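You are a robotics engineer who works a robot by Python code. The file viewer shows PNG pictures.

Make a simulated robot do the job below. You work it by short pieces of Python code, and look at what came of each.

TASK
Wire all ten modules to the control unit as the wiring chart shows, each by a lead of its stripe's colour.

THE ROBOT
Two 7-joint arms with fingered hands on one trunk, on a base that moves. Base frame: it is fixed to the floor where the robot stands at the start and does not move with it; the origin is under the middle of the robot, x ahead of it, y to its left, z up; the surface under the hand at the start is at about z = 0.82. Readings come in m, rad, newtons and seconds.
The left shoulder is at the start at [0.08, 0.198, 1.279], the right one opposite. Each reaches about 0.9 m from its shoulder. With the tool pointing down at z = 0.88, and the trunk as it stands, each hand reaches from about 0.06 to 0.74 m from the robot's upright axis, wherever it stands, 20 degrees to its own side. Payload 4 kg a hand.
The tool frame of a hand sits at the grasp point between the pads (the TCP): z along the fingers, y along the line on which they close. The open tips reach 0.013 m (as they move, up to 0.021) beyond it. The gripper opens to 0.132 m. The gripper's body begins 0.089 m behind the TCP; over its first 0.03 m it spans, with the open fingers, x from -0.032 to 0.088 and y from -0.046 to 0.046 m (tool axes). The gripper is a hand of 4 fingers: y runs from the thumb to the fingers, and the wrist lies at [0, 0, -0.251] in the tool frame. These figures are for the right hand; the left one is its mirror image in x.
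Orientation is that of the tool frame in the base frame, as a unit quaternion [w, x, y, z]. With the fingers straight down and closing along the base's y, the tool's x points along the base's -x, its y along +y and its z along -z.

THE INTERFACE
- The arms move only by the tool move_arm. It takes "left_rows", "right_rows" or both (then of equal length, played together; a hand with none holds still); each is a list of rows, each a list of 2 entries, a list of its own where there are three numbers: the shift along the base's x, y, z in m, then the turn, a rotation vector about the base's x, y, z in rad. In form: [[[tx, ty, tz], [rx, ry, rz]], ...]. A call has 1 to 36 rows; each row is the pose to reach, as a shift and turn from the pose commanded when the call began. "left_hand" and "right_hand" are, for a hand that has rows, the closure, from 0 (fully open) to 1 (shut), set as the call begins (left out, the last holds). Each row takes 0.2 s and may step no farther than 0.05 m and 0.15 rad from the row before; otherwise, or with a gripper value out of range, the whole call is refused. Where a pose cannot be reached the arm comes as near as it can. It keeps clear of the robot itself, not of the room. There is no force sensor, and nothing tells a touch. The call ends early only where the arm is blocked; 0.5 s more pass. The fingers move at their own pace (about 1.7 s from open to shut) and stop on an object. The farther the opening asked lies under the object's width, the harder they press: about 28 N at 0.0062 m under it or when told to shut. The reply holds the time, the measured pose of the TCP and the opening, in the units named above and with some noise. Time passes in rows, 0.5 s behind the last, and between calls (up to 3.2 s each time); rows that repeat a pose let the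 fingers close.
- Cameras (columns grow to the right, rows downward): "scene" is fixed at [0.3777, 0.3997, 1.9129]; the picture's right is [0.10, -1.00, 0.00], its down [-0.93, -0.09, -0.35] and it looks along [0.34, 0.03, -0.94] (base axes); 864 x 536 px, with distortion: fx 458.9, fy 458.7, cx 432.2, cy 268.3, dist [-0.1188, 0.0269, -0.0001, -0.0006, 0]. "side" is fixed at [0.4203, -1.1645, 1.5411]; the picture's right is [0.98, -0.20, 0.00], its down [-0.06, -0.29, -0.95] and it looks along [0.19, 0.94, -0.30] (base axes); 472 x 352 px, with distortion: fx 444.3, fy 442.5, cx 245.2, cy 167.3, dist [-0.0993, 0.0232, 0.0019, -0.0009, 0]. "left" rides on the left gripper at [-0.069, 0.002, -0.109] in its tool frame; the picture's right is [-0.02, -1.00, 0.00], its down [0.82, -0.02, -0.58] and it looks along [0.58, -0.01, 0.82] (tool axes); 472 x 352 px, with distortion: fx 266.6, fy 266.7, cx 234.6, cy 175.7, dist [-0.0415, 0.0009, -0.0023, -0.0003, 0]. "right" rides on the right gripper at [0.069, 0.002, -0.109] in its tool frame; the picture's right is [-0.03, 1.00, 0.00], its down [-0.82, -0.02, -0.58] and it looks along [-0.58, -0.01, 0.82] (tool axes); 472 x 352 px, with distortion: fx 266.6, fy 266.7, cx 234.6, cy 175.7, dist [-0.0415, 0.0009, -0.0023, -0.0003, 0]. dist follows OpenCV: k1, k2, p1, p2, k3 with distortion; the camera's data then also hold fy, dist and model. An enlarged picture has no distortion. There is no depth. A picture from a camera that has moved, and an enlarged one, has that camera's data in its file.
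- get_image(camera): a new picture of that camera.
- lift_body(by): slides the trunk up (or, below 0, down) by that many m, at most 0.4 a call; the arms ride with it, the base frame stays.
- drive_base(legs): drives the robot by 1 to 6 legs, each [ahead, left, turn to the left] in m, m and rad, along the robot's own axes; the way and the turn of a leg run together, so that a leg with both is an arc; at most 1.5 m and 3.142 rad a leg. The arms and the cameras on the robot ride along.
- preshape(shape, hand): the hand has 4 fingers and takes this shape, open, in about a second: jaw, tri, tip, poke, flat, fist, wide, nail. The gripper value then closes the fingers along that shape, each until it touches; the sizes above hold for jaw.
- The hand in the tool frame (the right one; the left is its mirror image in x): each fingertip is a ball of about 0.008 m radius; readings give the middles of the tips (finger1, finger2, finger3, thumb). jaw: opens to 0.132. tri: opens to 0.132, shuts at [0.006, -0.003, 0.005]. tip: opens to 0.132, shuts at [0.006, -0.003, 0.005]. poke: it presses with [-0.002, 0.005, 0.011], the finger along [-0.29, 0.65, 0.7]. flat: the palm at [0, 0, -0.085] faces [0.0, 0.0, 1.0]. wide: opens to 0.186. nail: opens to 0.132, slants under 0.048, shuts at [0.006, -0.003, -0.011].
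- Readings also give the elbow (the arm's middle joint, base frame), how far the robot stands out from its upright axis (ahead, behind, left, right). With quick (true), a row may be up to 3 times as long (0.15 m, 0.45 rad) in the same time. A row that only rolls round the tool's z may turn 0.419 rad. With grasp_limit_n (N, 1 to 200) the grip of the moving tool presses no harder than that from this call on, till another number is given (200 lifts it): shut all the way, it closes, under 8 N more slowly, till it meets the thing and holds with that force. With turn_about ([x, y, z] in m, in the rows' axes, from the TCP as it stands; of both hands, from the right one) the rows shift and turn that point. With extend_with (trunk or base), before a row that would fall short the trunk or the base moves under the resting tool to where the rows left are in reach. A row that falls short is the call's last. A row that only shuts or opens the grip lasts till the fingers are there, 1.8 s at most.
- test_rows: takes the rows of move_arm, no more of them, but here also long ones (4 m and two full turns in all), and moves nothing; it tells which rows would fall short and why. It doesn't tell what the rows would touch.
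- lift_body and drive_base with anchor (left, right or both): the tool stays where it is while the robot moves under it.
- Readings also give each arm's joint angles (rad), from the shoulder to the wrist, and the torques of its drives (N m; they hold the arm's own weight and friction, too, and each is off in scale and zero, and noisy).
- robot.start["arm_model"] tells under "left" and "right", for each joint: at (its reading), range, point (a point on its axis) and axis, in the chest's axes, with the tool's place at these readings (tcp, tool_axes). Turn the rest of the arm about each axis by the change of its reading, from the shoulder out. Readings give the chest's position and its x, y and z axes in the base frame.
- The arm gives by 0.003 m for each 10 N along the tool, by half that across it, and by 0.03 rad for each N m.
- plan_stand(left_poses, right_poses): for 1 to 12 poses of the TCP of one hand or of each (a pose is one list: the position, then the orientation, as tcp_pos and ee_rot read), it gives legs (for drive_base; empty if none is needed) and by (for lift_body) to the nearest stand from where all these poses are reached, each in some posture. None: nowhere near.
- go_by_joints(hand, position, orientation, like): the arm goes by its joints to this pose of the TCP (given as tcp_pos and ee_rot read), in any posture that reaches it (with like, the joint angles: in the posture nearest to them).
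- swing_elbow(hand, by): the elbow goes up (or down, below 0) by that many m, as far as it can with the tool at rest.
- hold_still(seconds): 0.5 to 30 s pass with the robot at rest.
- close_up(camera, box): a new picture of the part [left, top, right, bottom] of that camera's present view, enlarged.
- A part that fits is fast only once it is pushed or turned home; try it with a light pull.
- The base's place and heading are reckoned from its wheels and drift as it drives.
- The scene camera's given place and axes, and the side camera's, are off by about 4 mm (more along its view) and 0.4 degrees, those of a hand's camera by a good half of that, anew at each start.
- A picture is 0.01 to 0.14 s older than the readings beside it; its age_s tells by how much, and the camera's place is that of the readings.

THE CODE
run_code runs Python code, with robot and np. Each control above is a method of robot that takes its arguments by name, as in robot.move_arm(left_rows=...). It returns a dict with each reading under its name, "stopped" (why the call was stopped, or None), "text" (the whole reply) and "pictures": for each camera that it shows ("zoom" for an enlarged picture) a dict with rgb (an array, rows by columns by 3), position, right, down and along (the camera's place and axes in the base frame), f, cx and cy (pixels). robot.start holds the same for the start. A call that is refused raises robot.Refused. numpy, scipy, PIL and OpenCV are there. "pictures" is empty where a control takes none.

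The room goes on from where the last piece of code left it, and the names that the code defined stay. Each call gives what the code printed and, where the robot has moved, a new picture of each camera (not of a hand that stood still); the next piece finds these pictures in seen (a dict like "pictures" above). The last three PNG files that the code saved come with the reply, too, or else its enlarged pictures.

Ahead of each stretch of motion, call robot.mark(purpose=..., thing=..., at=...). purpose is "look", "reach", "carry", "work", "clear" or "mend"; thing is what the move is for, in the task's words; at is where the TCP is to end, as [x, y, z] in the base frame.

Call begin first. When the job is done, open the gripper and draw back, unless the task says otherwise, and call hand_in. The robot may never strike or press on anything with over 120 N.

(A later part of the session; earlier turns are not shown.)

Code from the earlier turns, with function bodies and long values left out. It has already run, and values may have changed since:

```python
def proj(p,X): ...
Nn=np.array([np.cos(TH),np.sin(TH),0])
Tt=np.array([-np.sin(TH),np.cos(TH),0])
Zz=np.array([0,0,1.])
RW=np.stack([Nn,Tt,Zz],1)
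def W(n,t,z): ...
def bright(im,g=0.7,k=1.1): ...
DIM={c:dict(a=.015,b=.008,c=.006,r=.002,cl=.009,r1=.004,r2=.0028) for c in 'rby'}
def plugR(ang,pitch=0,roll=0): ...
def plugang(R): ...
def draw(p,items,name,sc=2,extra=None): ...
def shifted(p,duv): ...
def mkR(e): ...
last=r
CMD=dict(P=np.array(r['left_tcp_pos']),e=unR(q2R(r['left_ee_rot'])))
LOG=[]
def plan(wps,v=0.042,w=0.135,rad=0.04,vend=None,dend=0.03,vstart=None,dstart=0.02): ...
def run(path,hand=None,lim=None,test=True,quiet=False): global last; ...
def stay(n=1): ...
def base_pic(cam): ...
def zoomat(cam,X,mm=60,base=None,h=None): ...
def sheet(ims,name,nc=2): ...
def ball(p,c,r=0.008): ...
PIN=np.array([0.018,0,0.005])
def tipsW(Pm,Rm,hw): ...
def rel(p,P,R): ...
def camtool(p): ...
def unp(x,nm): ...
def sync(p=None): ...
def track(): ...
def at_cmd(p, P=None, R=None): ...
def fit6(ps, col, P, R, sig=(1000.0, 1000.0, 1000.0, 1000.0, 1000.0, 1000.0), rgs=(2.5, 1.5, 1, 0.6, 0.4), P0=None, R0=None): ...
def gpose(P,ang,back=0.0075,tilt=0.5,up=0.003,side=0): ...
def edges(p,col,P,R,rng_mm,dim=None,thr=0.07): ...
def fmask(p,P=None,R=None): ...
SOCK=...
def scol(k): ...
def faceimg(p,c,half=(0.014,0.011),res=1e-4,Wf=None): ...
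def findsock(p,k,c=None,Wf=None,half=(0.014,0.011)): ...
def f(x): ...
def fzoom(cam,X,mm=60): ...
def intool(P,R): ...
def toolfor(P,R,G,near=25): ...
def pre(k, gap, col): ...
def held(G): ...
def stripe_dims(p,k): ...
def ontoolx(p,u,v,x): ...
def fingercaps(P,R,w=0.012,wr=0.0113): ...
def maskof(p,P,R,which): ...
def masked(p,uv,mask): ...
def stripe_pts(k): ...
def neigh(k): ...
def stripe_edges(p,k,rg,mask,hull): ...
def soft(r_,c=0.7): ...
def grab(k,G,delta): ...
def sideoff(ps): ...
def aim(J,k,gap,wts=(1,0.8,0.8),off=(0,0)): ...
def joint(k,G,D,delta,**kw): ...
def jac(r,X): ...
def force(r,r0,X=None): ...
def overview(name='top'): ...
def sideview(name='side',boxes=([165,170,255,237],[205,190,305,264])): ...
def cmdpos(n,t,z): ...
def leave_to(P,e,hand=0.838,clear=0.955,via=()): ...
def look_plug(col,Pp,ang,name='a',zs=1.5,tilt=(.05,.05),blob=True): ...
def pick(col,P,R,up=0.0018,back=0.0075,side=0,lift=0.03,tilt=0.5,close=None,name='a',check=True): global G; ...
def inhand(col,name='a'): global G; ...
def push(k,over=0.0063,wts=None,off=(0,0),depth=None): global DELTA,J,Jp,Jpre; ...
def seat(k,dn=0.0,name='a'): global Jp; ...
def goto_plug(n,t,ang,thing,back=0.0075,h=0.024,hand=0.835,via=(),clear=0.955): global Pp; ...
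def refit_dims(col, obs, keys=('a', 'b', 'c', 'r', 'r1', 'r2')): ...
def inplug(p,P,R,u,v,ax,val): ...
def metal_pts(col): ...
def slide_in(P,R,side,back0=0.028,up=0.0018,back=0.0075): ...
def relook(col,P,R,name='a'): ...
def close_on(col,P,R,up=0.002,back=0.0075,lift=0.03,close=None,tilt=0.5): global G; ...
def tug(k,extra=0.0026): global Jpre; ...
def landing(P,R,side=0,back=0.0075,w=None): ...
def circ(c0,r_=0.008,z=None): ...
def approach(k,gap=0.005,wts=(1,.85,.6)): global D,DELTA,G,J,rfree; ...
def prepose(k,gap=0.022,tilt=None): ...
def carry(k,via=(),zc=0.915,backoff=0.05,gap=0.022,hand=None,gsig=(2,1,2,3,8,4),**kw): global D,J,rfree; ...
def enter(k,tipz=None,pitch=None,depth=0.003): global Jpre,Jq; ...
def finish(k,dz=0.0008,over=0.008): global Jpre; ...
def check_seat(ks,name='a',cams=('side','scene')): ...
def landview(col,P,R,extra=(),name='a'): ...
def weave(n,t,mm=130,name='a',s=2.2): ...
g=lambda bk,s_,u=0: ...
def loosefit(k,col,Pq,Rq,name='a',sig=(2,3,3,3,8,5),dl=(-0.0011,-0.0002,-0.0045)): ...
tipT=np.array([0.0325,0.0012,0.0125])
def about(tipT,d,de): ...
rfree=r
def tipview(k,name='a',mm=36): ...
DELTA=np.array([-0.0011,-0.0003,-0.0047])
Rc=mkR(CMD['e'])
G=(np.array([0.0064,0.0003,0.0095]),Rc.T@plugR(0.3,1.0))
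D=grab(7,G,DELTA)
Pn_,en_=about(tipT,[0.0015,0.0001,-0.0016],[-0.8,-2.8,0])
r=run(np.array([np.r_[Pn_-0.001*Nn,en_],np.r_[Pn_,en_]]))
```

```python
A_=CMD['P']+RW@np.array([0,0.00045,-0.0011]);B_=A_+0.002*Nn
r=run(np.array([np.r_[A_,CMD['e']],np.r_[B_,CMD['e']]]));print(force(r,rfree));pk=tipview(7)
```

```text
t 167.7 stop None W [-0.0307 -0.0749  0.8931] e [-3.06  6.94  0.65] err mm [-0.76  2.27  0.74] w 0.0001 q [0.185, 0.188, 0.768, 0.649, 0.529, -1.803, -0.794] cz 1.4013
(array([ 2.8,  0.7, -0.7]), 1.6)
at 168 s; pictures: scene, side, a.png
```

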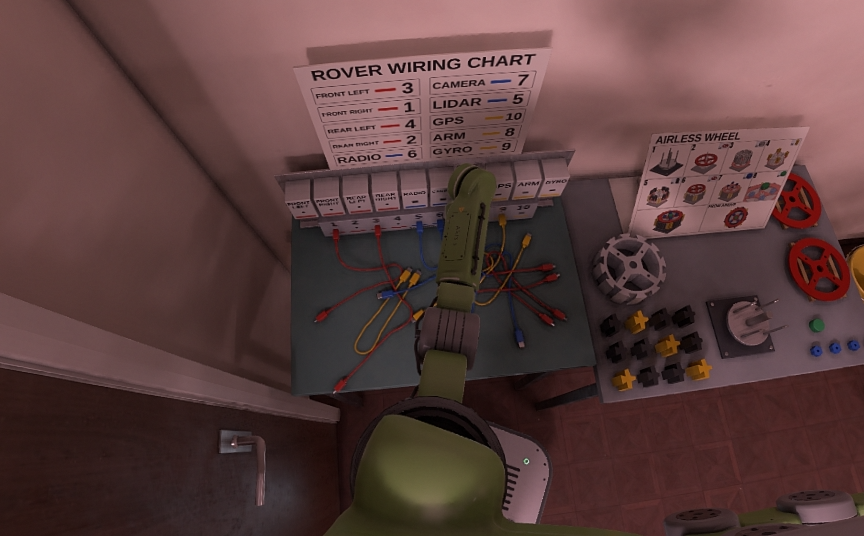

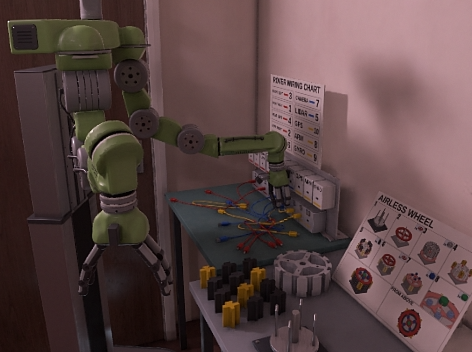

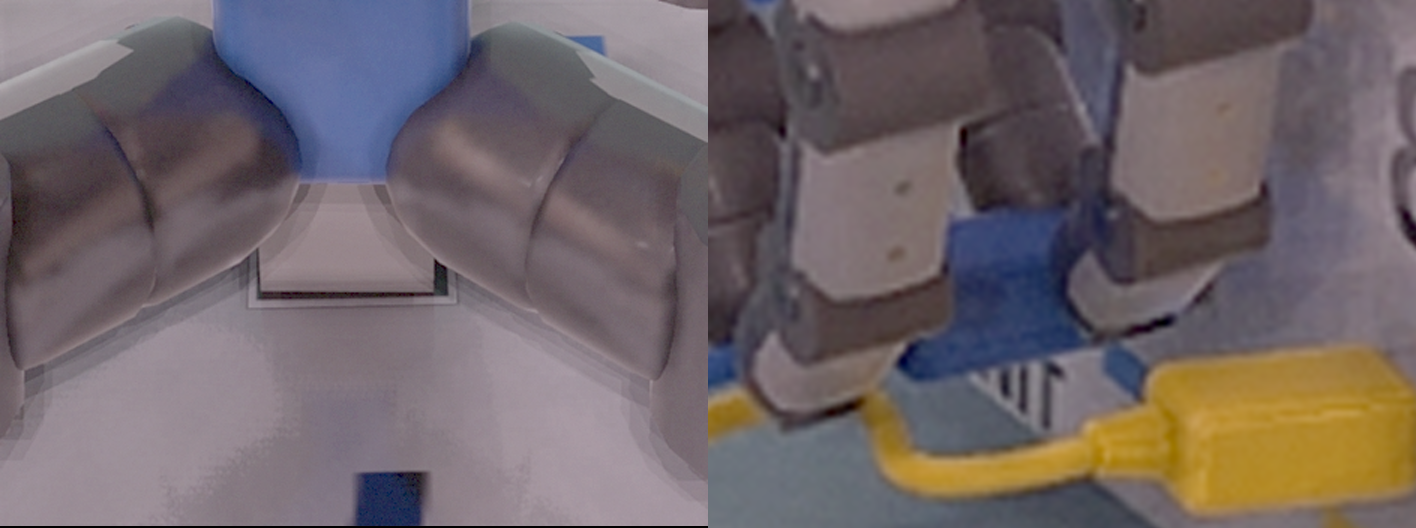

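```python
A_=CMD['P']+RW@np.array([0,0.0003,0])
r=run(np.array([np.r_[A_+0.002*i*Nn,CMD['e']] for i in (1,2,3)]));print(force(r,rfree),r['left_fingertips']);pk=tipview(7)
```

```text
t 168.7 stop None W [-0.0264 -0.0757  0.8929] e [-3.17  6.48  0.69] err mm [-2.52  1.22  0.54] w 0.0001 q [0.188, 0.227, 0.71, 0.675, 0.536, -1.815, -0.792] cz 1.3995
(array([ 6.5,  1. , -0.3]), 1.4) [[-0.0179, 0.0091, 0.0065], [0.0184, 0.01, 0.0056], [0.0177, -0.0098, 0.0055], [-0.0182, -0.006, 0.0061]]
at 169 s; pictures: scene, left, side, a.png
```

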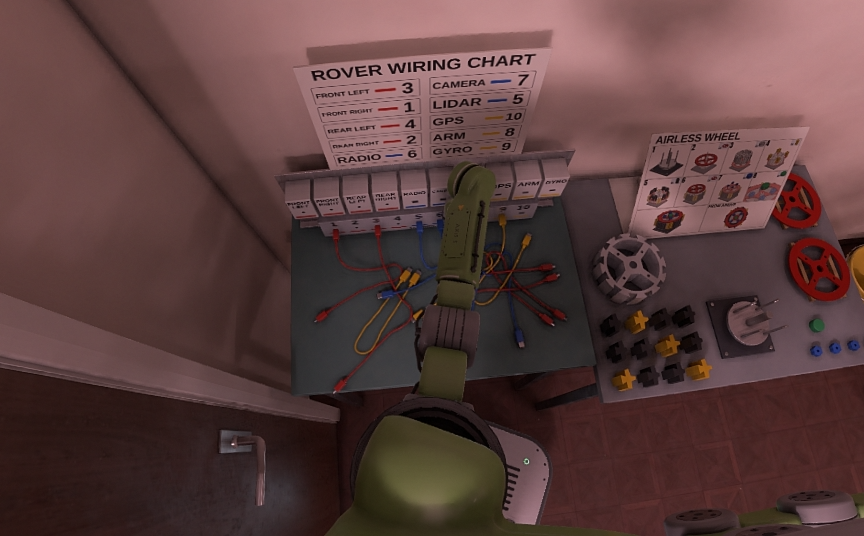

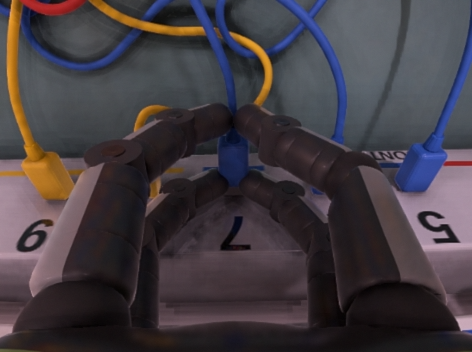

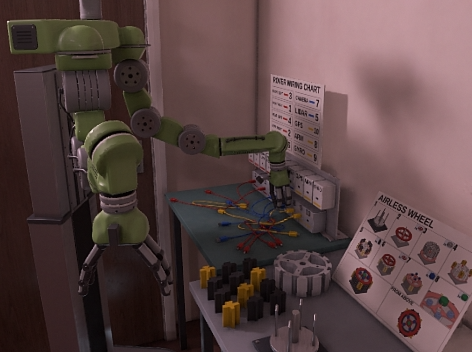

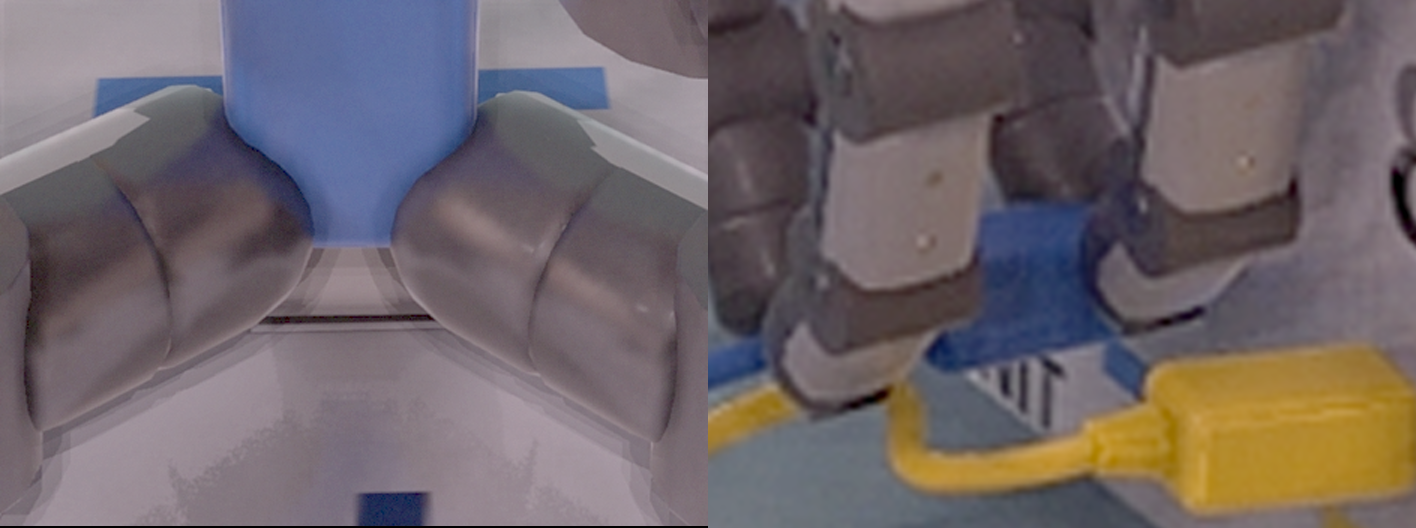

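```python
Pq=W(-0.0224,-0.078,0.881)-RW@DELTA
Pg,eg=gpose(Pq,0.,back=0.0075,tilt=1.5,up=0.0008)
robot.mark(purpose='mend',thing='new grip on the blue plug in port 7',at=Pg.tolist())
r=run(np.r_[stay(2),plan([(CMD['P']-0.008*Nn,CMD['e']),(Pg,eg)],v=0.008,w=0.06,rad=0.004)],hand=0.84,lim=200);rfree=r
G=(mkR(eg).T@(Pq-Pg),mkR(eg).T@plugR(0))
b=at_cmd(base_pic('left'));pa=at_cmd(zoomat('left',Pq,55,b));w_=last['left_width']/2+0.008
pa['mask']=[(c0,r_) for c0,r_,s_,x_ in fingercaps(CMD['P'],mkR(CMD['e']),w_,w_)]
P_,R_,inf=fit6([pa],'b',Pq,plugR(0),sig=(3,3,1,2,3,3),rgs=(3,2,1.5,1,0.6,0.4));print('pinch in plug',(R_.T@(CMD['P']+mkR(CMD['e'])@PIN-P_)*1e3).round(2),plugang(R_),inf);pk=tipview(7,mm=60)
```

```text
t 171.2 stop None W [-0.0461 -0.0765  0.8923] e [-0.04  1.48 -0.15] err mm [0.87 1.24 1.27] w 0.02 q [0.19, 0.218, 0.752, 0.63, 0.616, -1.916, -0.691] cz 1.3999
pinch in plug [-10.09   1.38   4.89] [1.5885 2.5252 1.0443] {'med': 0.23, 'n': 126, 'sd': [0.29, 0.03, 0.36, 0.63, 0.82, 0.16]}
at 171 s; pictures: scene, left, side, a.png
```

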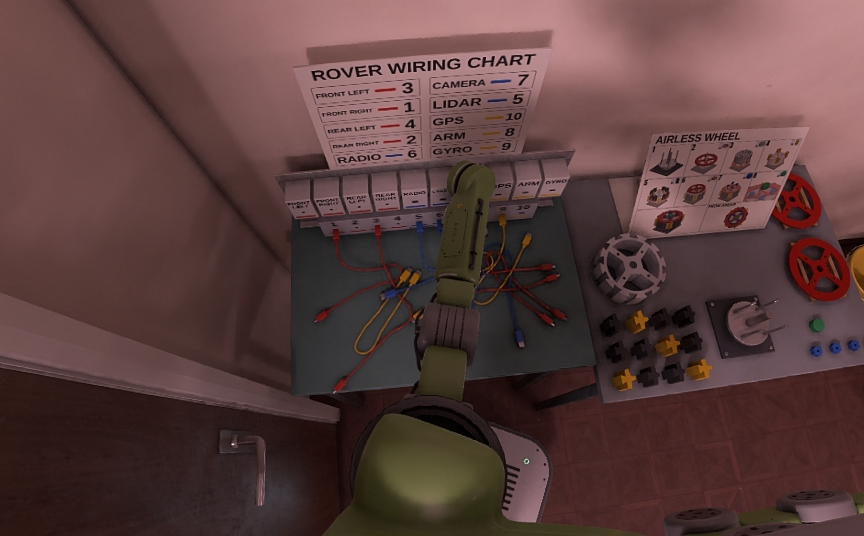

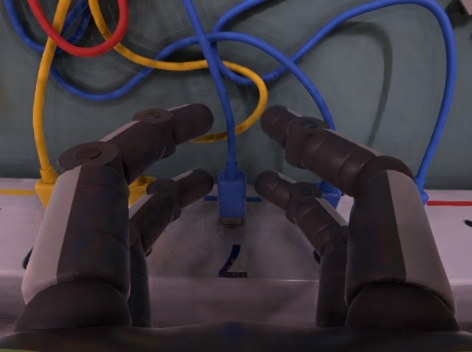

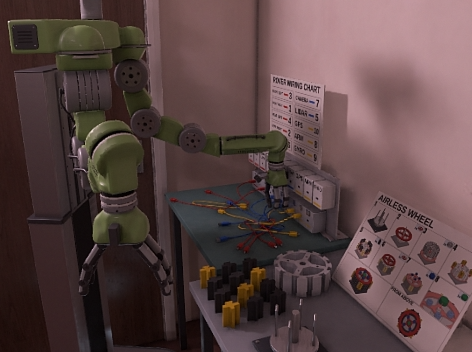

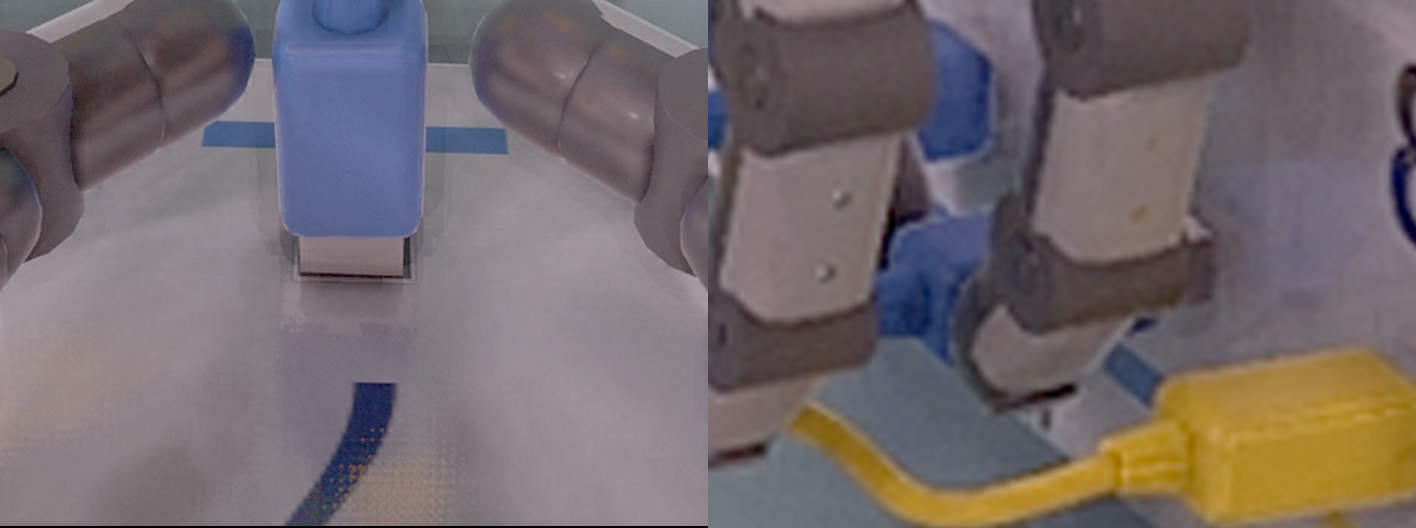

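```python
_fc=fingercaps
w_=last['left_width']/2+0.008
def fingercaps_open(P,R,*a): return _fc(P,R,*(a or (w_,w_)))
fingercaps=fingercaps_open
try:
    G0=intool(P_,R_);D=grab(7,G0,DELTA);Jq=joint(7,G0,D,DELTA,sock=False,gsig=(3,1,3,2,3,2),dsig=(2,1,2))
finally: fingercaps=_fc
```

```text
tip-socket mm [ 7.39 -0.28  0.35] sd [0.48 0.97 0.6 ] plug ypr [1.6  1.36 1.21] sd(r,p,y) [0.59 0.64 0.14]
  delta [-0.45 -0.33 -2.49] drot [-0.04  0.14  0.01] G [27.22  1.02  8.49] dG [-0.99  0.01 -1.24  0.21  1.03 -0.02] bias [-0.46  0.24  0.01] res [(125, 0.18), (13, 0.48), (6, 0.21)]
at 171 s; pictures: a.png
```

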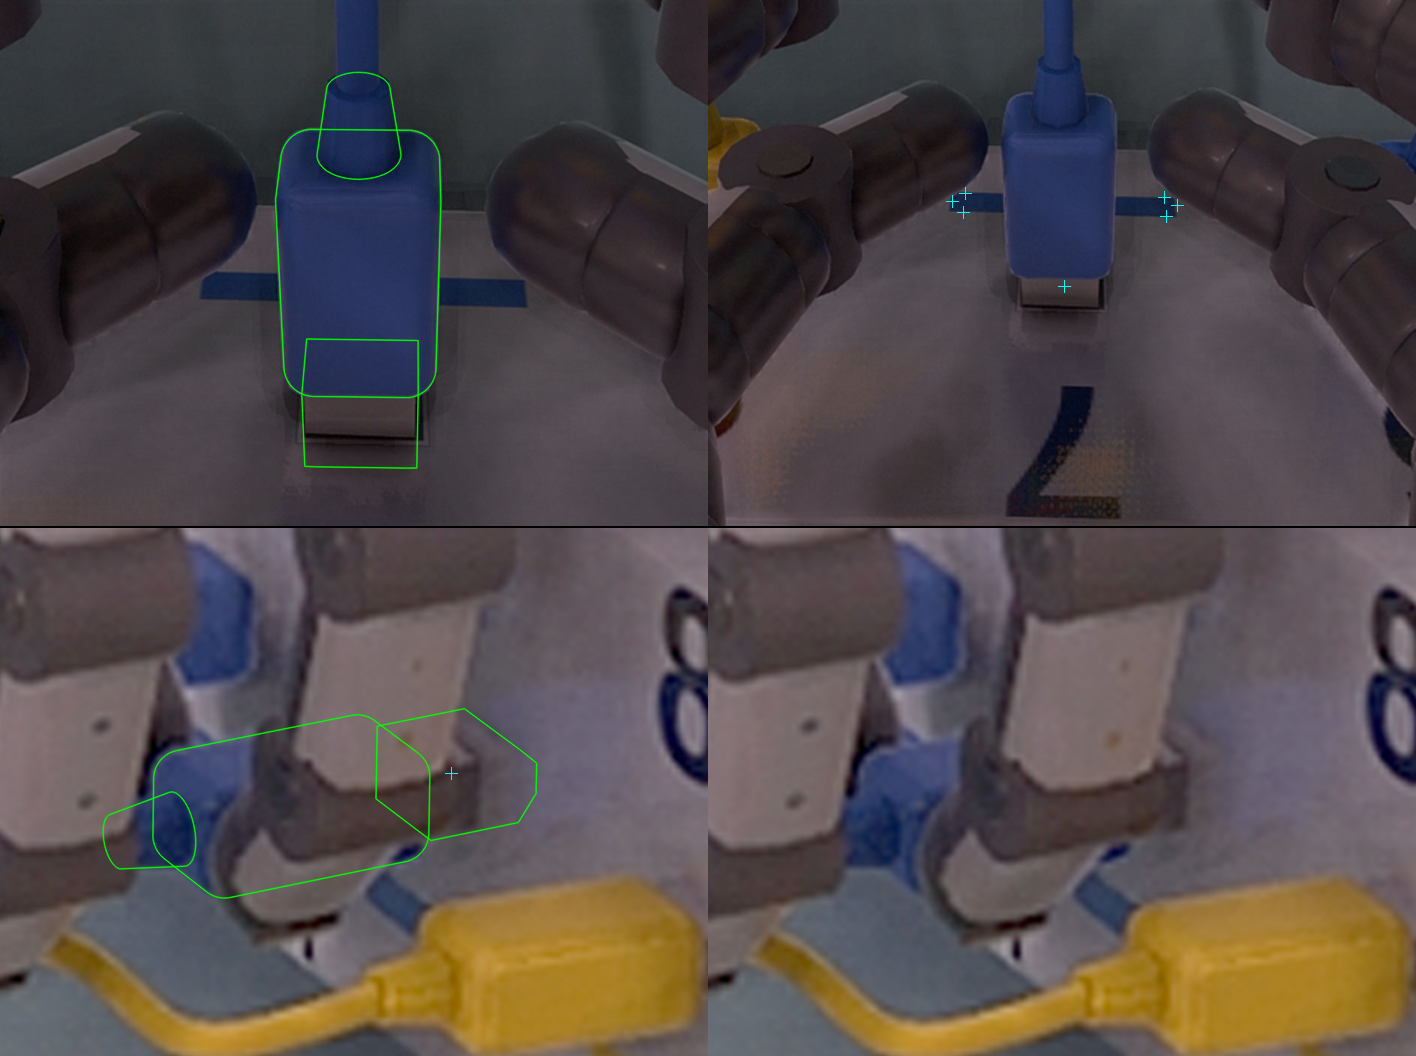

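```python
DELTA=np.array([-0.0008,-0.0003,-0.0027])
A_=CMD['P']+RW@np.array([0.0012,0,-0.0022]);e_=np.array([0.,1.,0.])
robot.mark(purpose='work',thing='press the plug home in port 7',at=(A_+0.007*Nn).tolist())
run(np.array([np.r_[A_,e_]]),quiet=True)
d=0.007+0.0075
r=run(np.r_[stay(3),[np.r_[A_+d*u*Nn,e_+[0,0.4*u,0]] for u in np.arange(1,6)/5]],hand=1-(2*DIM['b']['b']-0.0078)/0.132);print(force(r,rfree),r['left_fingertips'])
Jpre=dict(G=(np.array([0.0256,0.0002,0.006]),mkR(e_).T@plugR(0)));seat(7,-0.007)
```

```text
t 174.3 stop None W [-0.0323 -0.0766  0.8889] e [-0.15  1.04  0.01] err mm [-1.08  1.14  0.07] w 0.0078 q [0.197, 0.316, 0.677, 0.572, 0.593, -1.873, -0.721] cz 1.4001
(array([6.1, 0.1, 0.1]), 0.8) [[-0.0176, 0.0122, 0.0048], [0.0175, 0.0139, 0.006], [0.0181, -0.0135, 0.0064], [-0.0182, -0.0117, 0.0045]]
tip-socket mm [ 0.51 -0.38  0.42] sd [0.59 0.46 0.53] plug ypr [-0.25  3.23 -0.22] sd(r,p,y) [0.54 0.95 0.24]
  delta [-10.27  -0.3   -3.1 ] drot [ 0.02  0.02 -0.02] G [14.53  0.25  6.2 ] dG [-10.02   0.05   0.2   -0.24  -2.85  -0.24] bias [ 0.14 -0.01  0.02] res [(78, 0.21), (4, 0.52), (1, 0.14)]
at 174 s; pictures: scene, left, side, a.png
```

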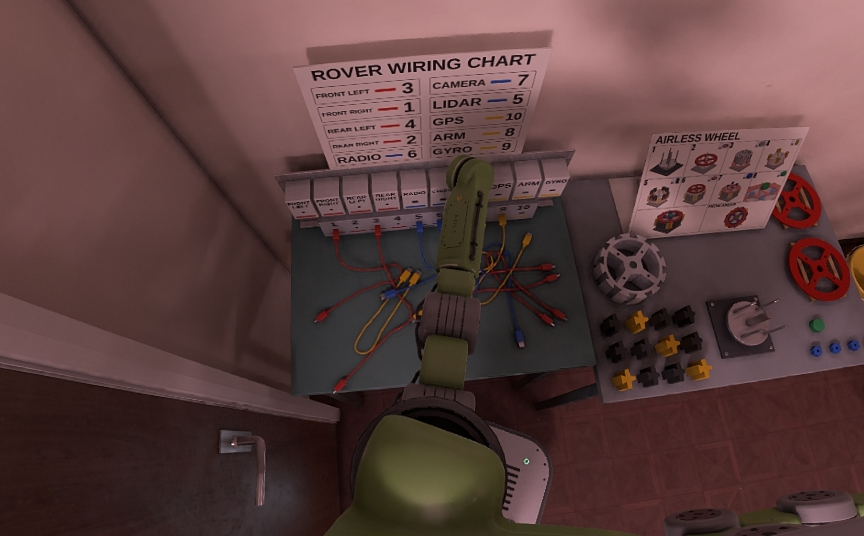

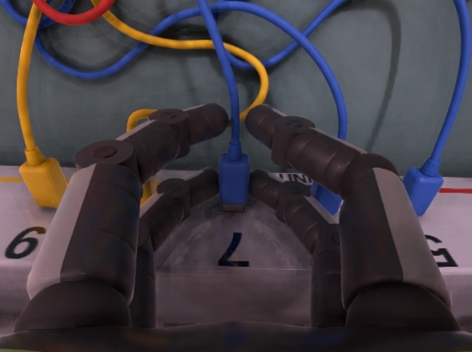

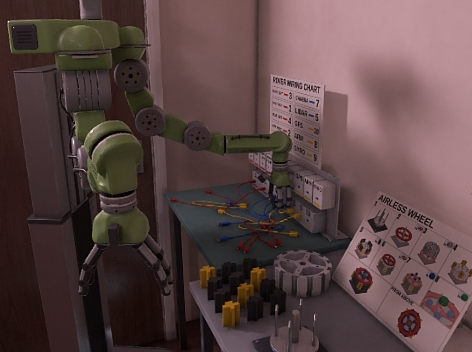

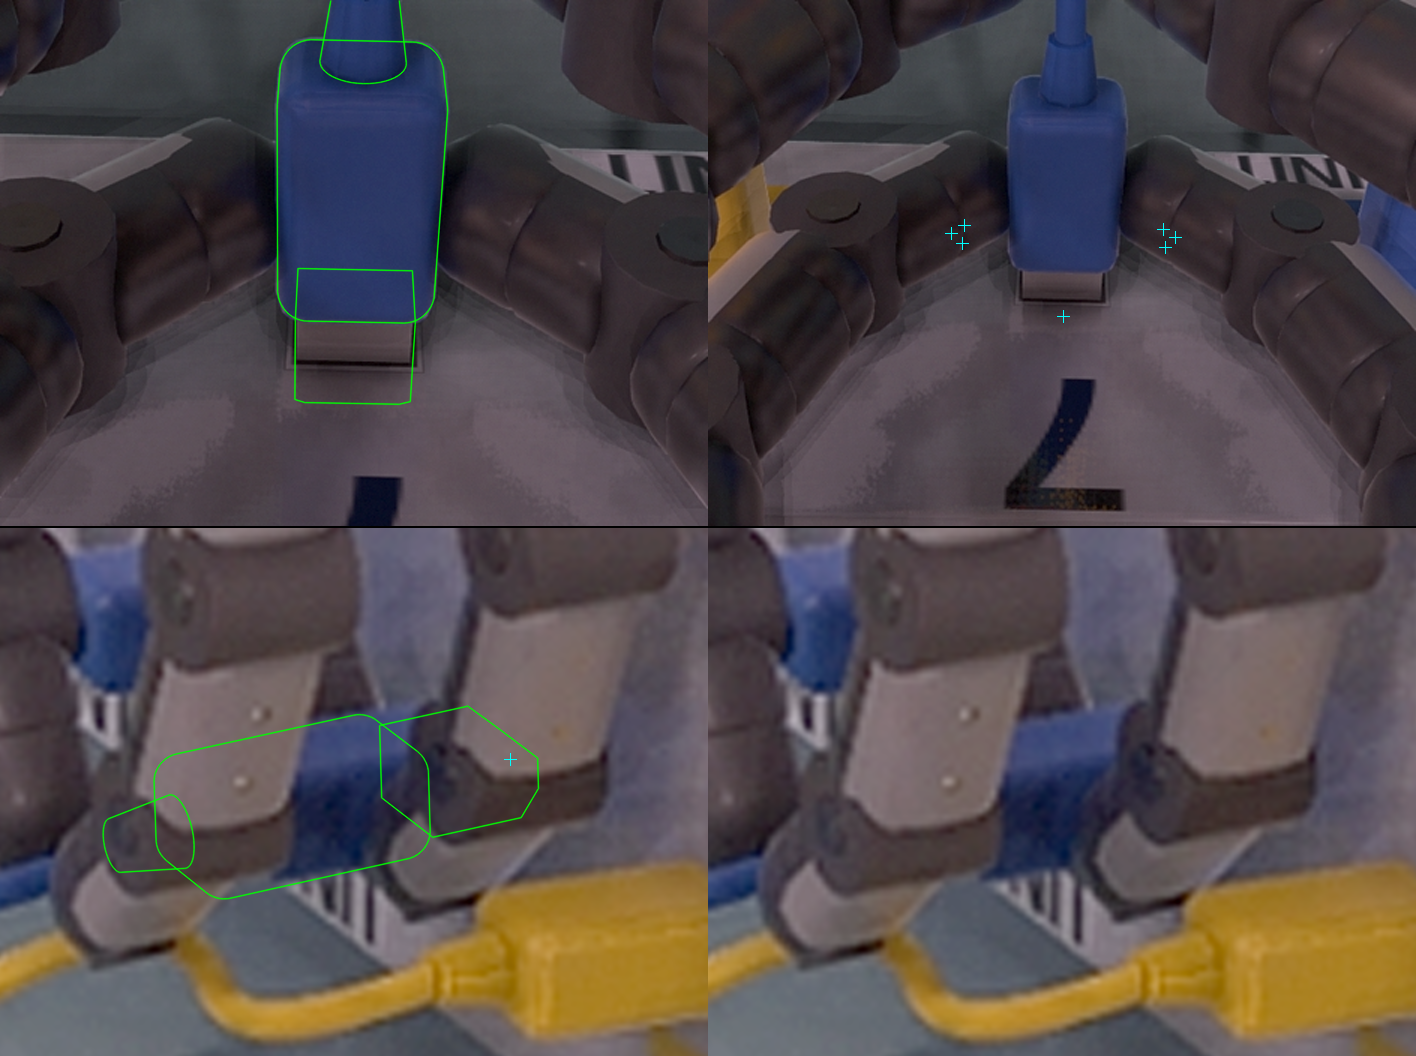

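```python
A_=CMD['P']-0.0175*Nn
robot.mark(purpose='mend',thing='firmer grip on the blue plug in port 7',at=A_.tolist())
r=run(np.r_[stay(1),plan([(A_,np.array([0.,1.,0.]))],v=0.008)],hand=0.85,lim=200,quiet=True);rfree=r
r=run(stay(4),hand=1.0,lim=200);print(force(r,rfree),r['left_fingertips'])
Jpre=dict(G=(np.array([0.030,0.0002,0.006]),mkR(CMD['e']).T@plugR(0,2)));seat(7,0)
for l in LOG[-32:]: print(round(l['time'],1) if 'time' in l else '',l['left_width'],[t[1] for t in l['left_fingertips']])
```

```text
t 177.9 stop None W [-0.0489 -0.0748  0.8901] e [-0.04  1.14 -0.11] err mm [-0.16  2.92  1.27] w 0.0001 q [0.188, 0.216, 0.752, 0.627, 0.613, -1.911, -0.693] cz 1.4006
(array([ 0.1, -0.1,  0.1]), 2.0) [[-0.0182, 0.0042, 0.0049], [0.0181, 0.0133, 0.0048], [0.0176, -0.0109, 0.0045], [-0.0184, -0.0032, 0.0049]]
tip-socket mm [ 7.89 -0.89  0.95] sd [0.26 0.48 0.52] plug ypr [0.35 0.94 0.14] sd(r,p,y) [0.68 0.71 0.16]
  delta [-1.23 -0.27 -1.97] drot [-0.03  0.07 -0.01] G [30.38  1.08  5.85] dG [ 0.38  0.88 -0.15  0.17  0.99  0.35] bias [-0.27  0.43  0.06] res [(80, 0.21), (17, 0.23), (2, 0.21)]
96.3 0.0219 [0.0189, 0.0196, -0.019, -0.0189]
98.8 0.0219 [0.0175, 0.0196, -0.019, -0.0189]
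100.3 0.022 [0.0175, 0.0196, -0.0186, -0.0189]
102.4 0.0001 [0.0063, 0.013, -0.0129, -0.0007]
108.0 0.0079 [0.011, 0.0132, -0.0121, -0.0119]
108.9 0.0079 [0.011, 0.0132, -0.0121, -0.0119]
110.9 0.0077 [0.011, 0.0132, -0.0121, -0.0119]
112.3 0.0077 [0.011, 0.0128, -0.0125, -0.0119]
113.7 0.0082 [0.011, 0.0128, -0.0125, -0.0119]
121.2 0.0218 [0.0188, 0.0193, -0.0187, -0.0198]
123.2 0.0235 [0.0189, 0.0193, -0.0187, -0.0186]
124.9 0.0108 [0.0053, 0.0134, -0.0136, -0.006]
132.8 0.0085 [0.0125, 0.0129, -0.0133, -0.0119]
135.9 0.0083 [0.0125, 0.0129, -0.0128, -0.0119]
137.3 0.0083 [0.0125, 0.0129, -0.0128, -0.0119]
145.4 0.0228 [0.0191, 0.0193, -0.019, -0.0189]
146.2 0.0228 [0.0191, 0.0193, -0.019, -0.0189]
149.3 0.0234 [0.0191, 0.0193, -0.019, -0.0189]
150.2 0.0212 [0.0191, 0.0193, -0.0207, -0.0197]
152.0 0.0119 [0.0072, 0.0129, -0.0125, -0.0076]
159.1 0.0047 [0.0094, 0.0149, -0.014, -0.0102]
162.1 0.0075 [0.0122, 0.011, -0.0123, -0.0123]
164.3 0.0001 [0.0091, 0.011, -0.0097, -0.0064]
166.1 0.0001 [0.0091, 0.011, -0.0105, -0.0064]
166.8 0.0001 [0.0091, 0.011, -0.0105, -0.0064]
167.7 0.0001 [0.0091, 0.011, -0.0098, -0.006]
168.7 0.0001 [0.0091, 0.01, -0.0098, -0.006]
171.2 0.02 [0.0193, 0.0189, -0.0196, -0.0191]
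171.8 0.02 [0.0193, 0.0189, -0.0196, -0.0191]
174.3 0.0078 [0.0122, 0.0139, -0.0135, -0.0117]
176.1 0.0195 [0.0175, 0.0177, -0.0182, -0.0179]
177.9 0.0001 [0.0042, 0.0133, -0.0109, -0.0032]
at 178 s; pictures: scene, left, side, a.png
```

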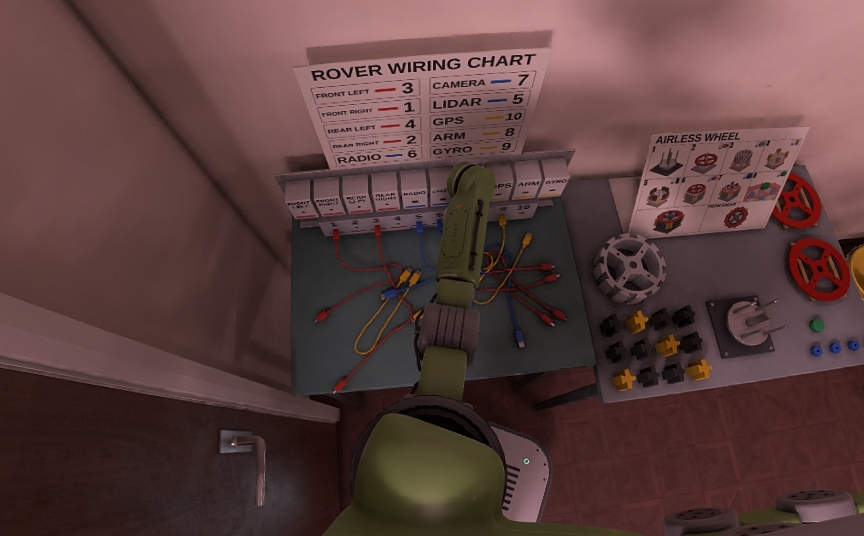

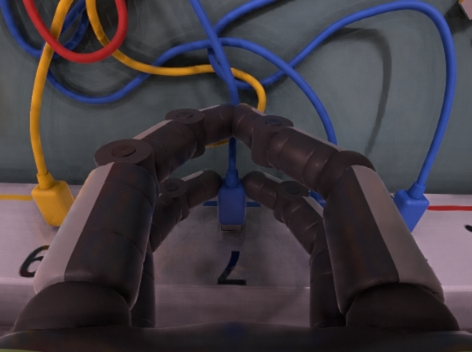

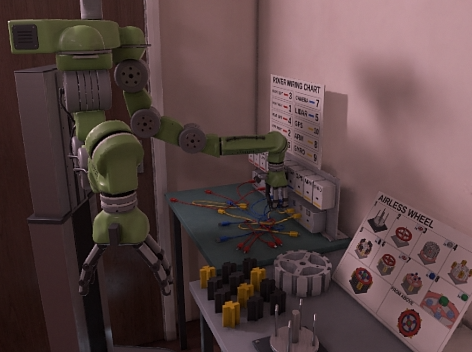

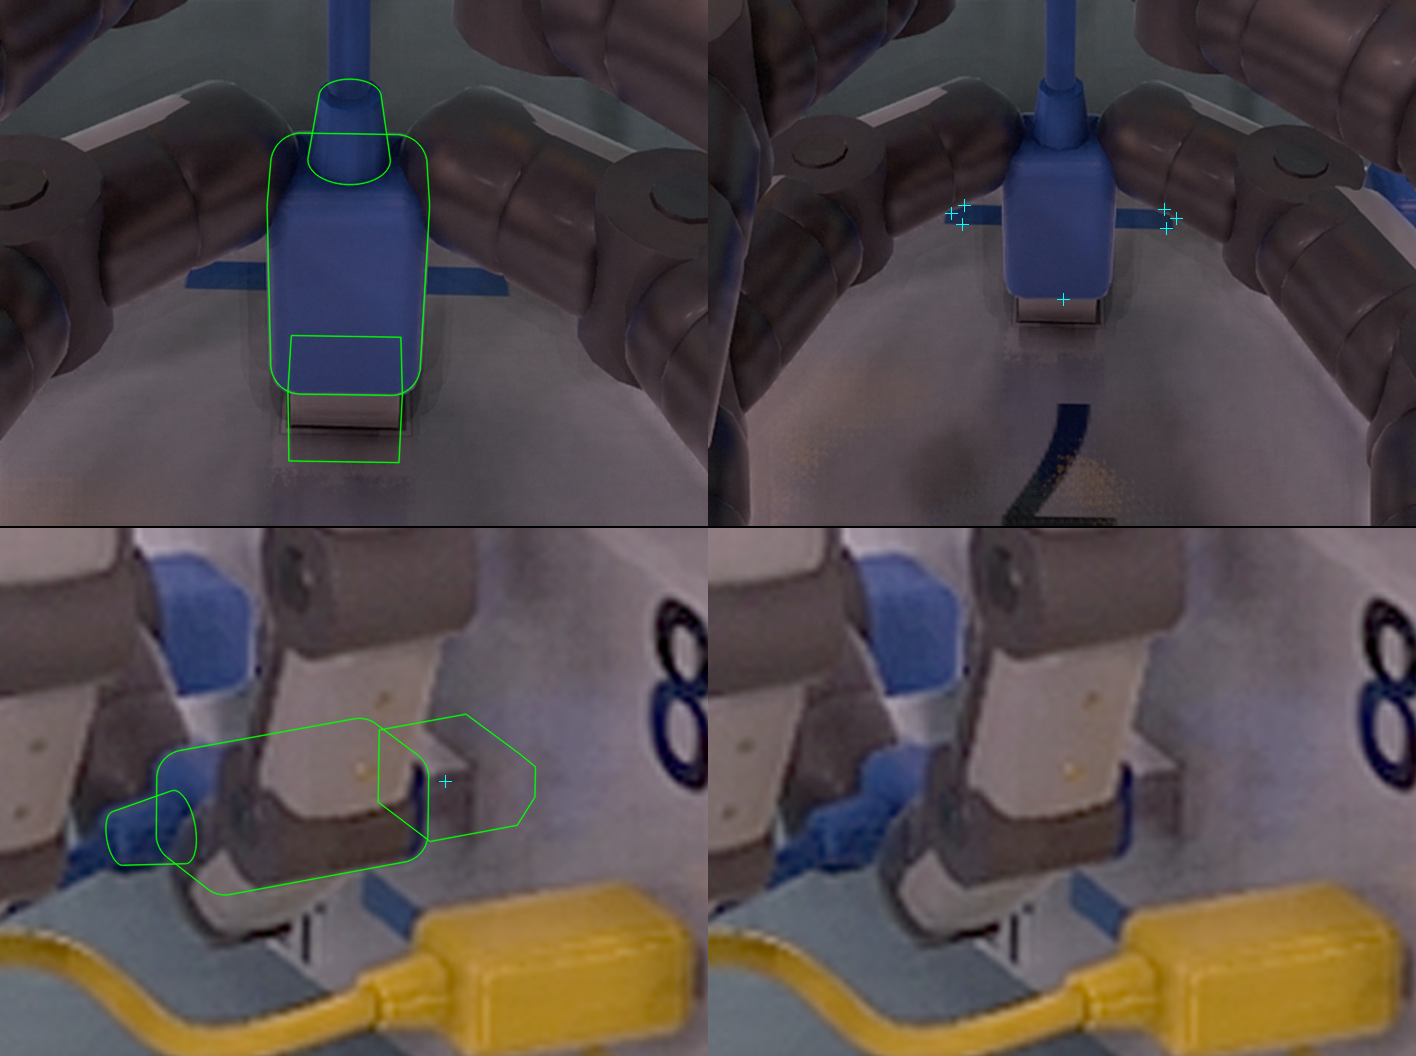

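```python
DELTA=np.array([-0.001,-0.0003,-0.0023]);rfree=last
A_=CMD['P'].copy();e_=CMD['e'].copy();d=0.0065+0.0075
robot.mark(purpose='work',thing='press the plug home in port 7',at=(A_+0.0065*Nn).tolist())
r=run(np.array([np.r_[A_+d*u*Nn-0.0004*Tt-0.0003*Zz,e_+[0,0.4*u,0]] for u in np.arange(1,6)/5]));print(force(r,rfree),r['left_fingertips'])
Jpre=dict(G=(np.array([0.030,0.0008,0.006]),mkR(e_).T@plugR(0)));seat(7,-0.0075)
```

```text
t 179.4 stop None W [-0.043  -0.0761  0.8871] e [-0.04  0.81  0.04] err mm [-8.29  2.05 -1.43] w 0.0001 q [0.194, 0.29, 0.693, 0.579, 0.597, -1.881, -0.714] cz 1.4004
(array([17. , -0.4, -2.8]), 1.8) [[-0.0182, 0.0042, 0.0049], [0.0189, 0.0133, 0.003], [0.0176, -0.0118, 0.0049], [-0.0179, -0.0022, 0.0053]]
tip-socket mm [13.18 -1.28  1.76] sd [0.42 0.48 0.82] plug ypr [ 0.27  3.9  -0.21] sd(r,p,y) [0.69 1.02 0.17]
  delta [-9.62 -0.32 -2.83] drot [-0.01  0.04 -0.02] G [30.1   0.98  5.52] dG [ 1.22  0.18 -0.48 -0.19 -3.54  0.28] bias [0.04 0.1  0.  ] res [(83, 0.25), (13, 0.18)]
at 179 s; pictures: scene, left, side, a.png
```

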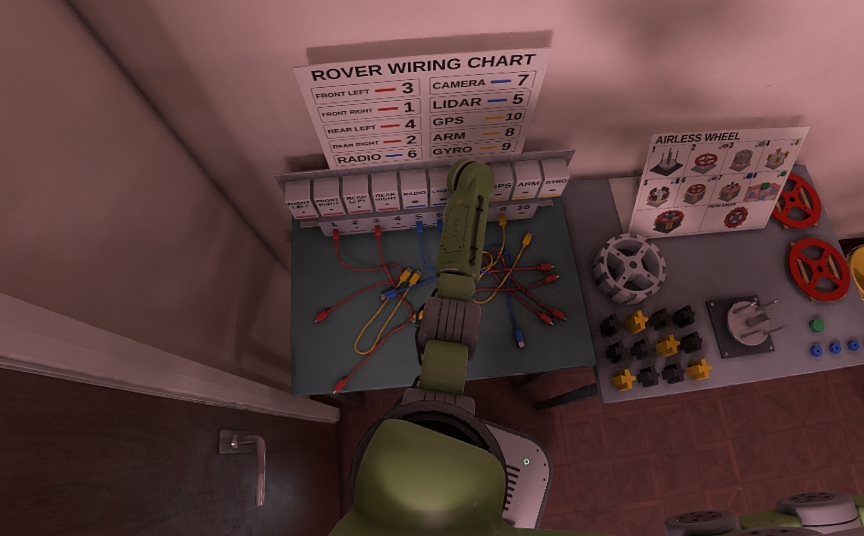

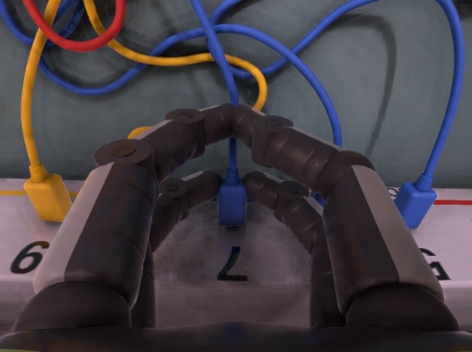

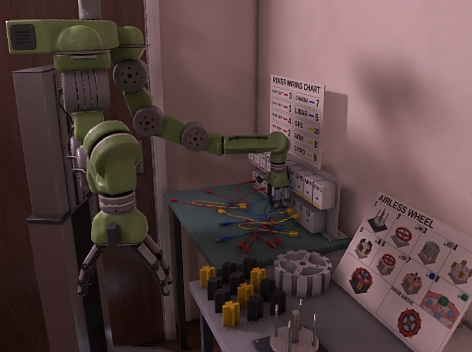

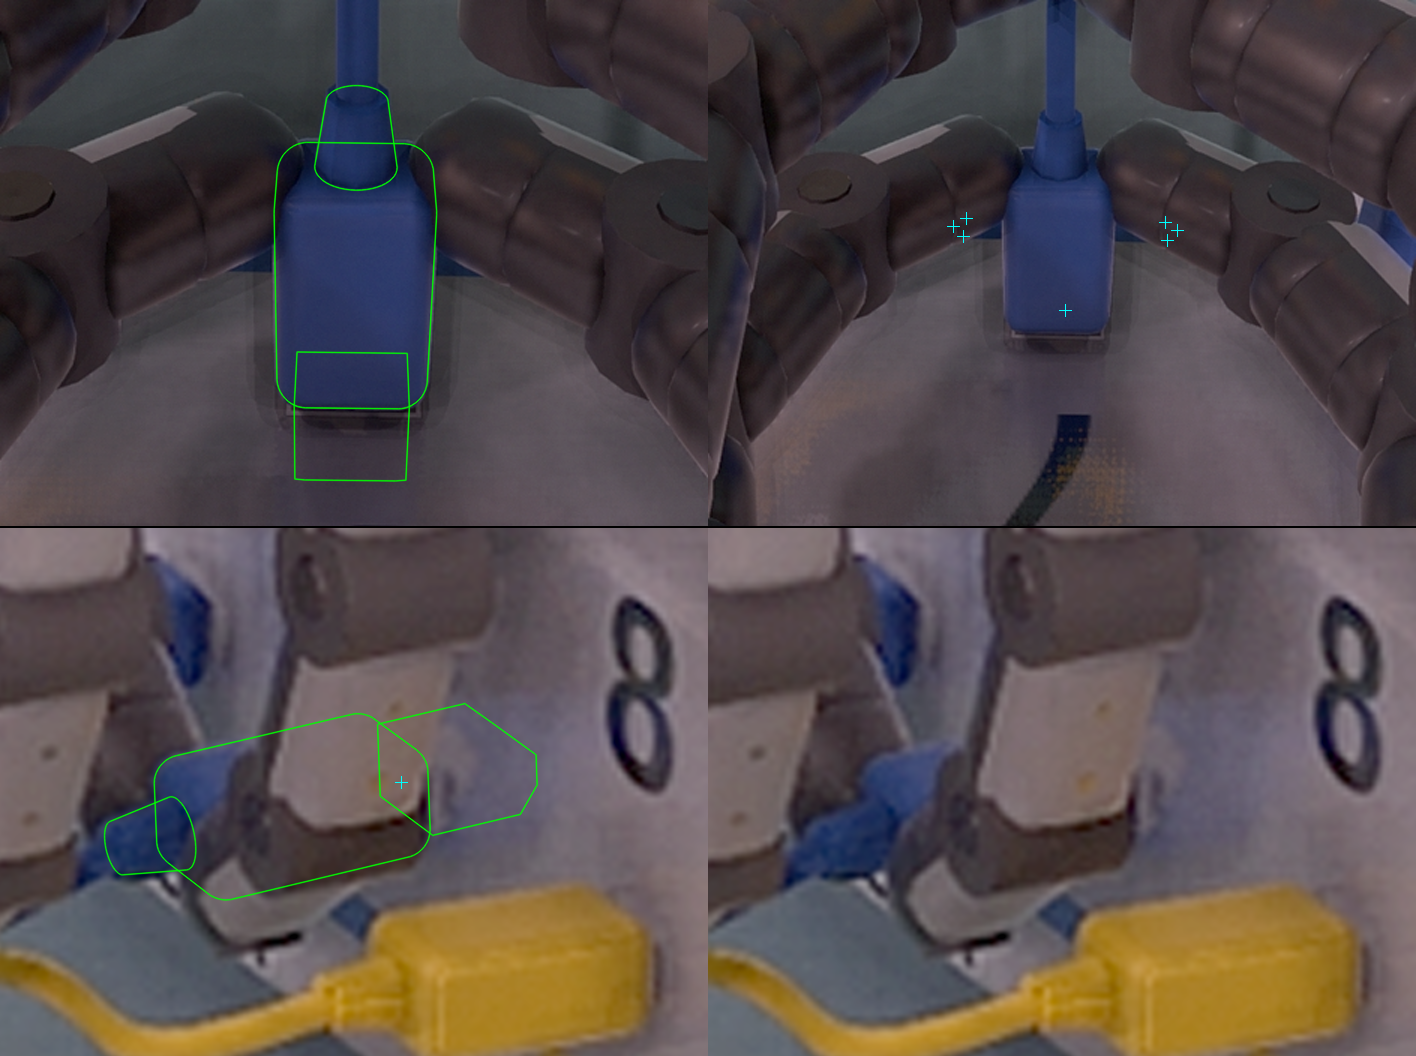

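```python
r=run(np.array([np.r_[CMD['P']+0.0025*u*Nn+0.0013*u*Zz,CMD['e']] for u in (0.5,1)]));print(force(r,rfree),r['left_fingertips'])
seat(7,-0.009);pk=tipview(7,'b',mm=60)
```

```text
t 179.8 stop None W [-0.0427 -0.076   0.8873] e [-0.15  0.71  0.16] err mm [-10.48   2.09  -2.53] w 0.0001 q [0.194, 0.295, 0.689, 0.576, 0.599, -1.881, -0.716] cz 1.4004
(array([19.9, -0.5, -2.4]), 1.5) [[-0.0182, 0.0042, 0.0049], [0.0189, 0.0133, 0.003], [0.0176, -0.0118, 0.0049], [-0.0179, -0.0022, 0.0053]]
tip-socket mm [13.51 -1.46  3.09] sd [0.46 0.48 0.71] plug ypr [ 0.01  5.13 -0.43] sd(r,p,y) [0.71 0.88 0.17]
  delta [-11.58  -0.3   -3.17] drot [ 0.09 -0.06 -0.13] G [29.91  1.01  5.78] dG [ 1.26  0.21 -0.22 -0.51 -4.68  0.13] bias [-0.02  0.19  0.11] res [(83, 0.22), (12, 0.33), (1, 3.49)]
at 180 s; pictures: scene, side, a.png, b.png
```

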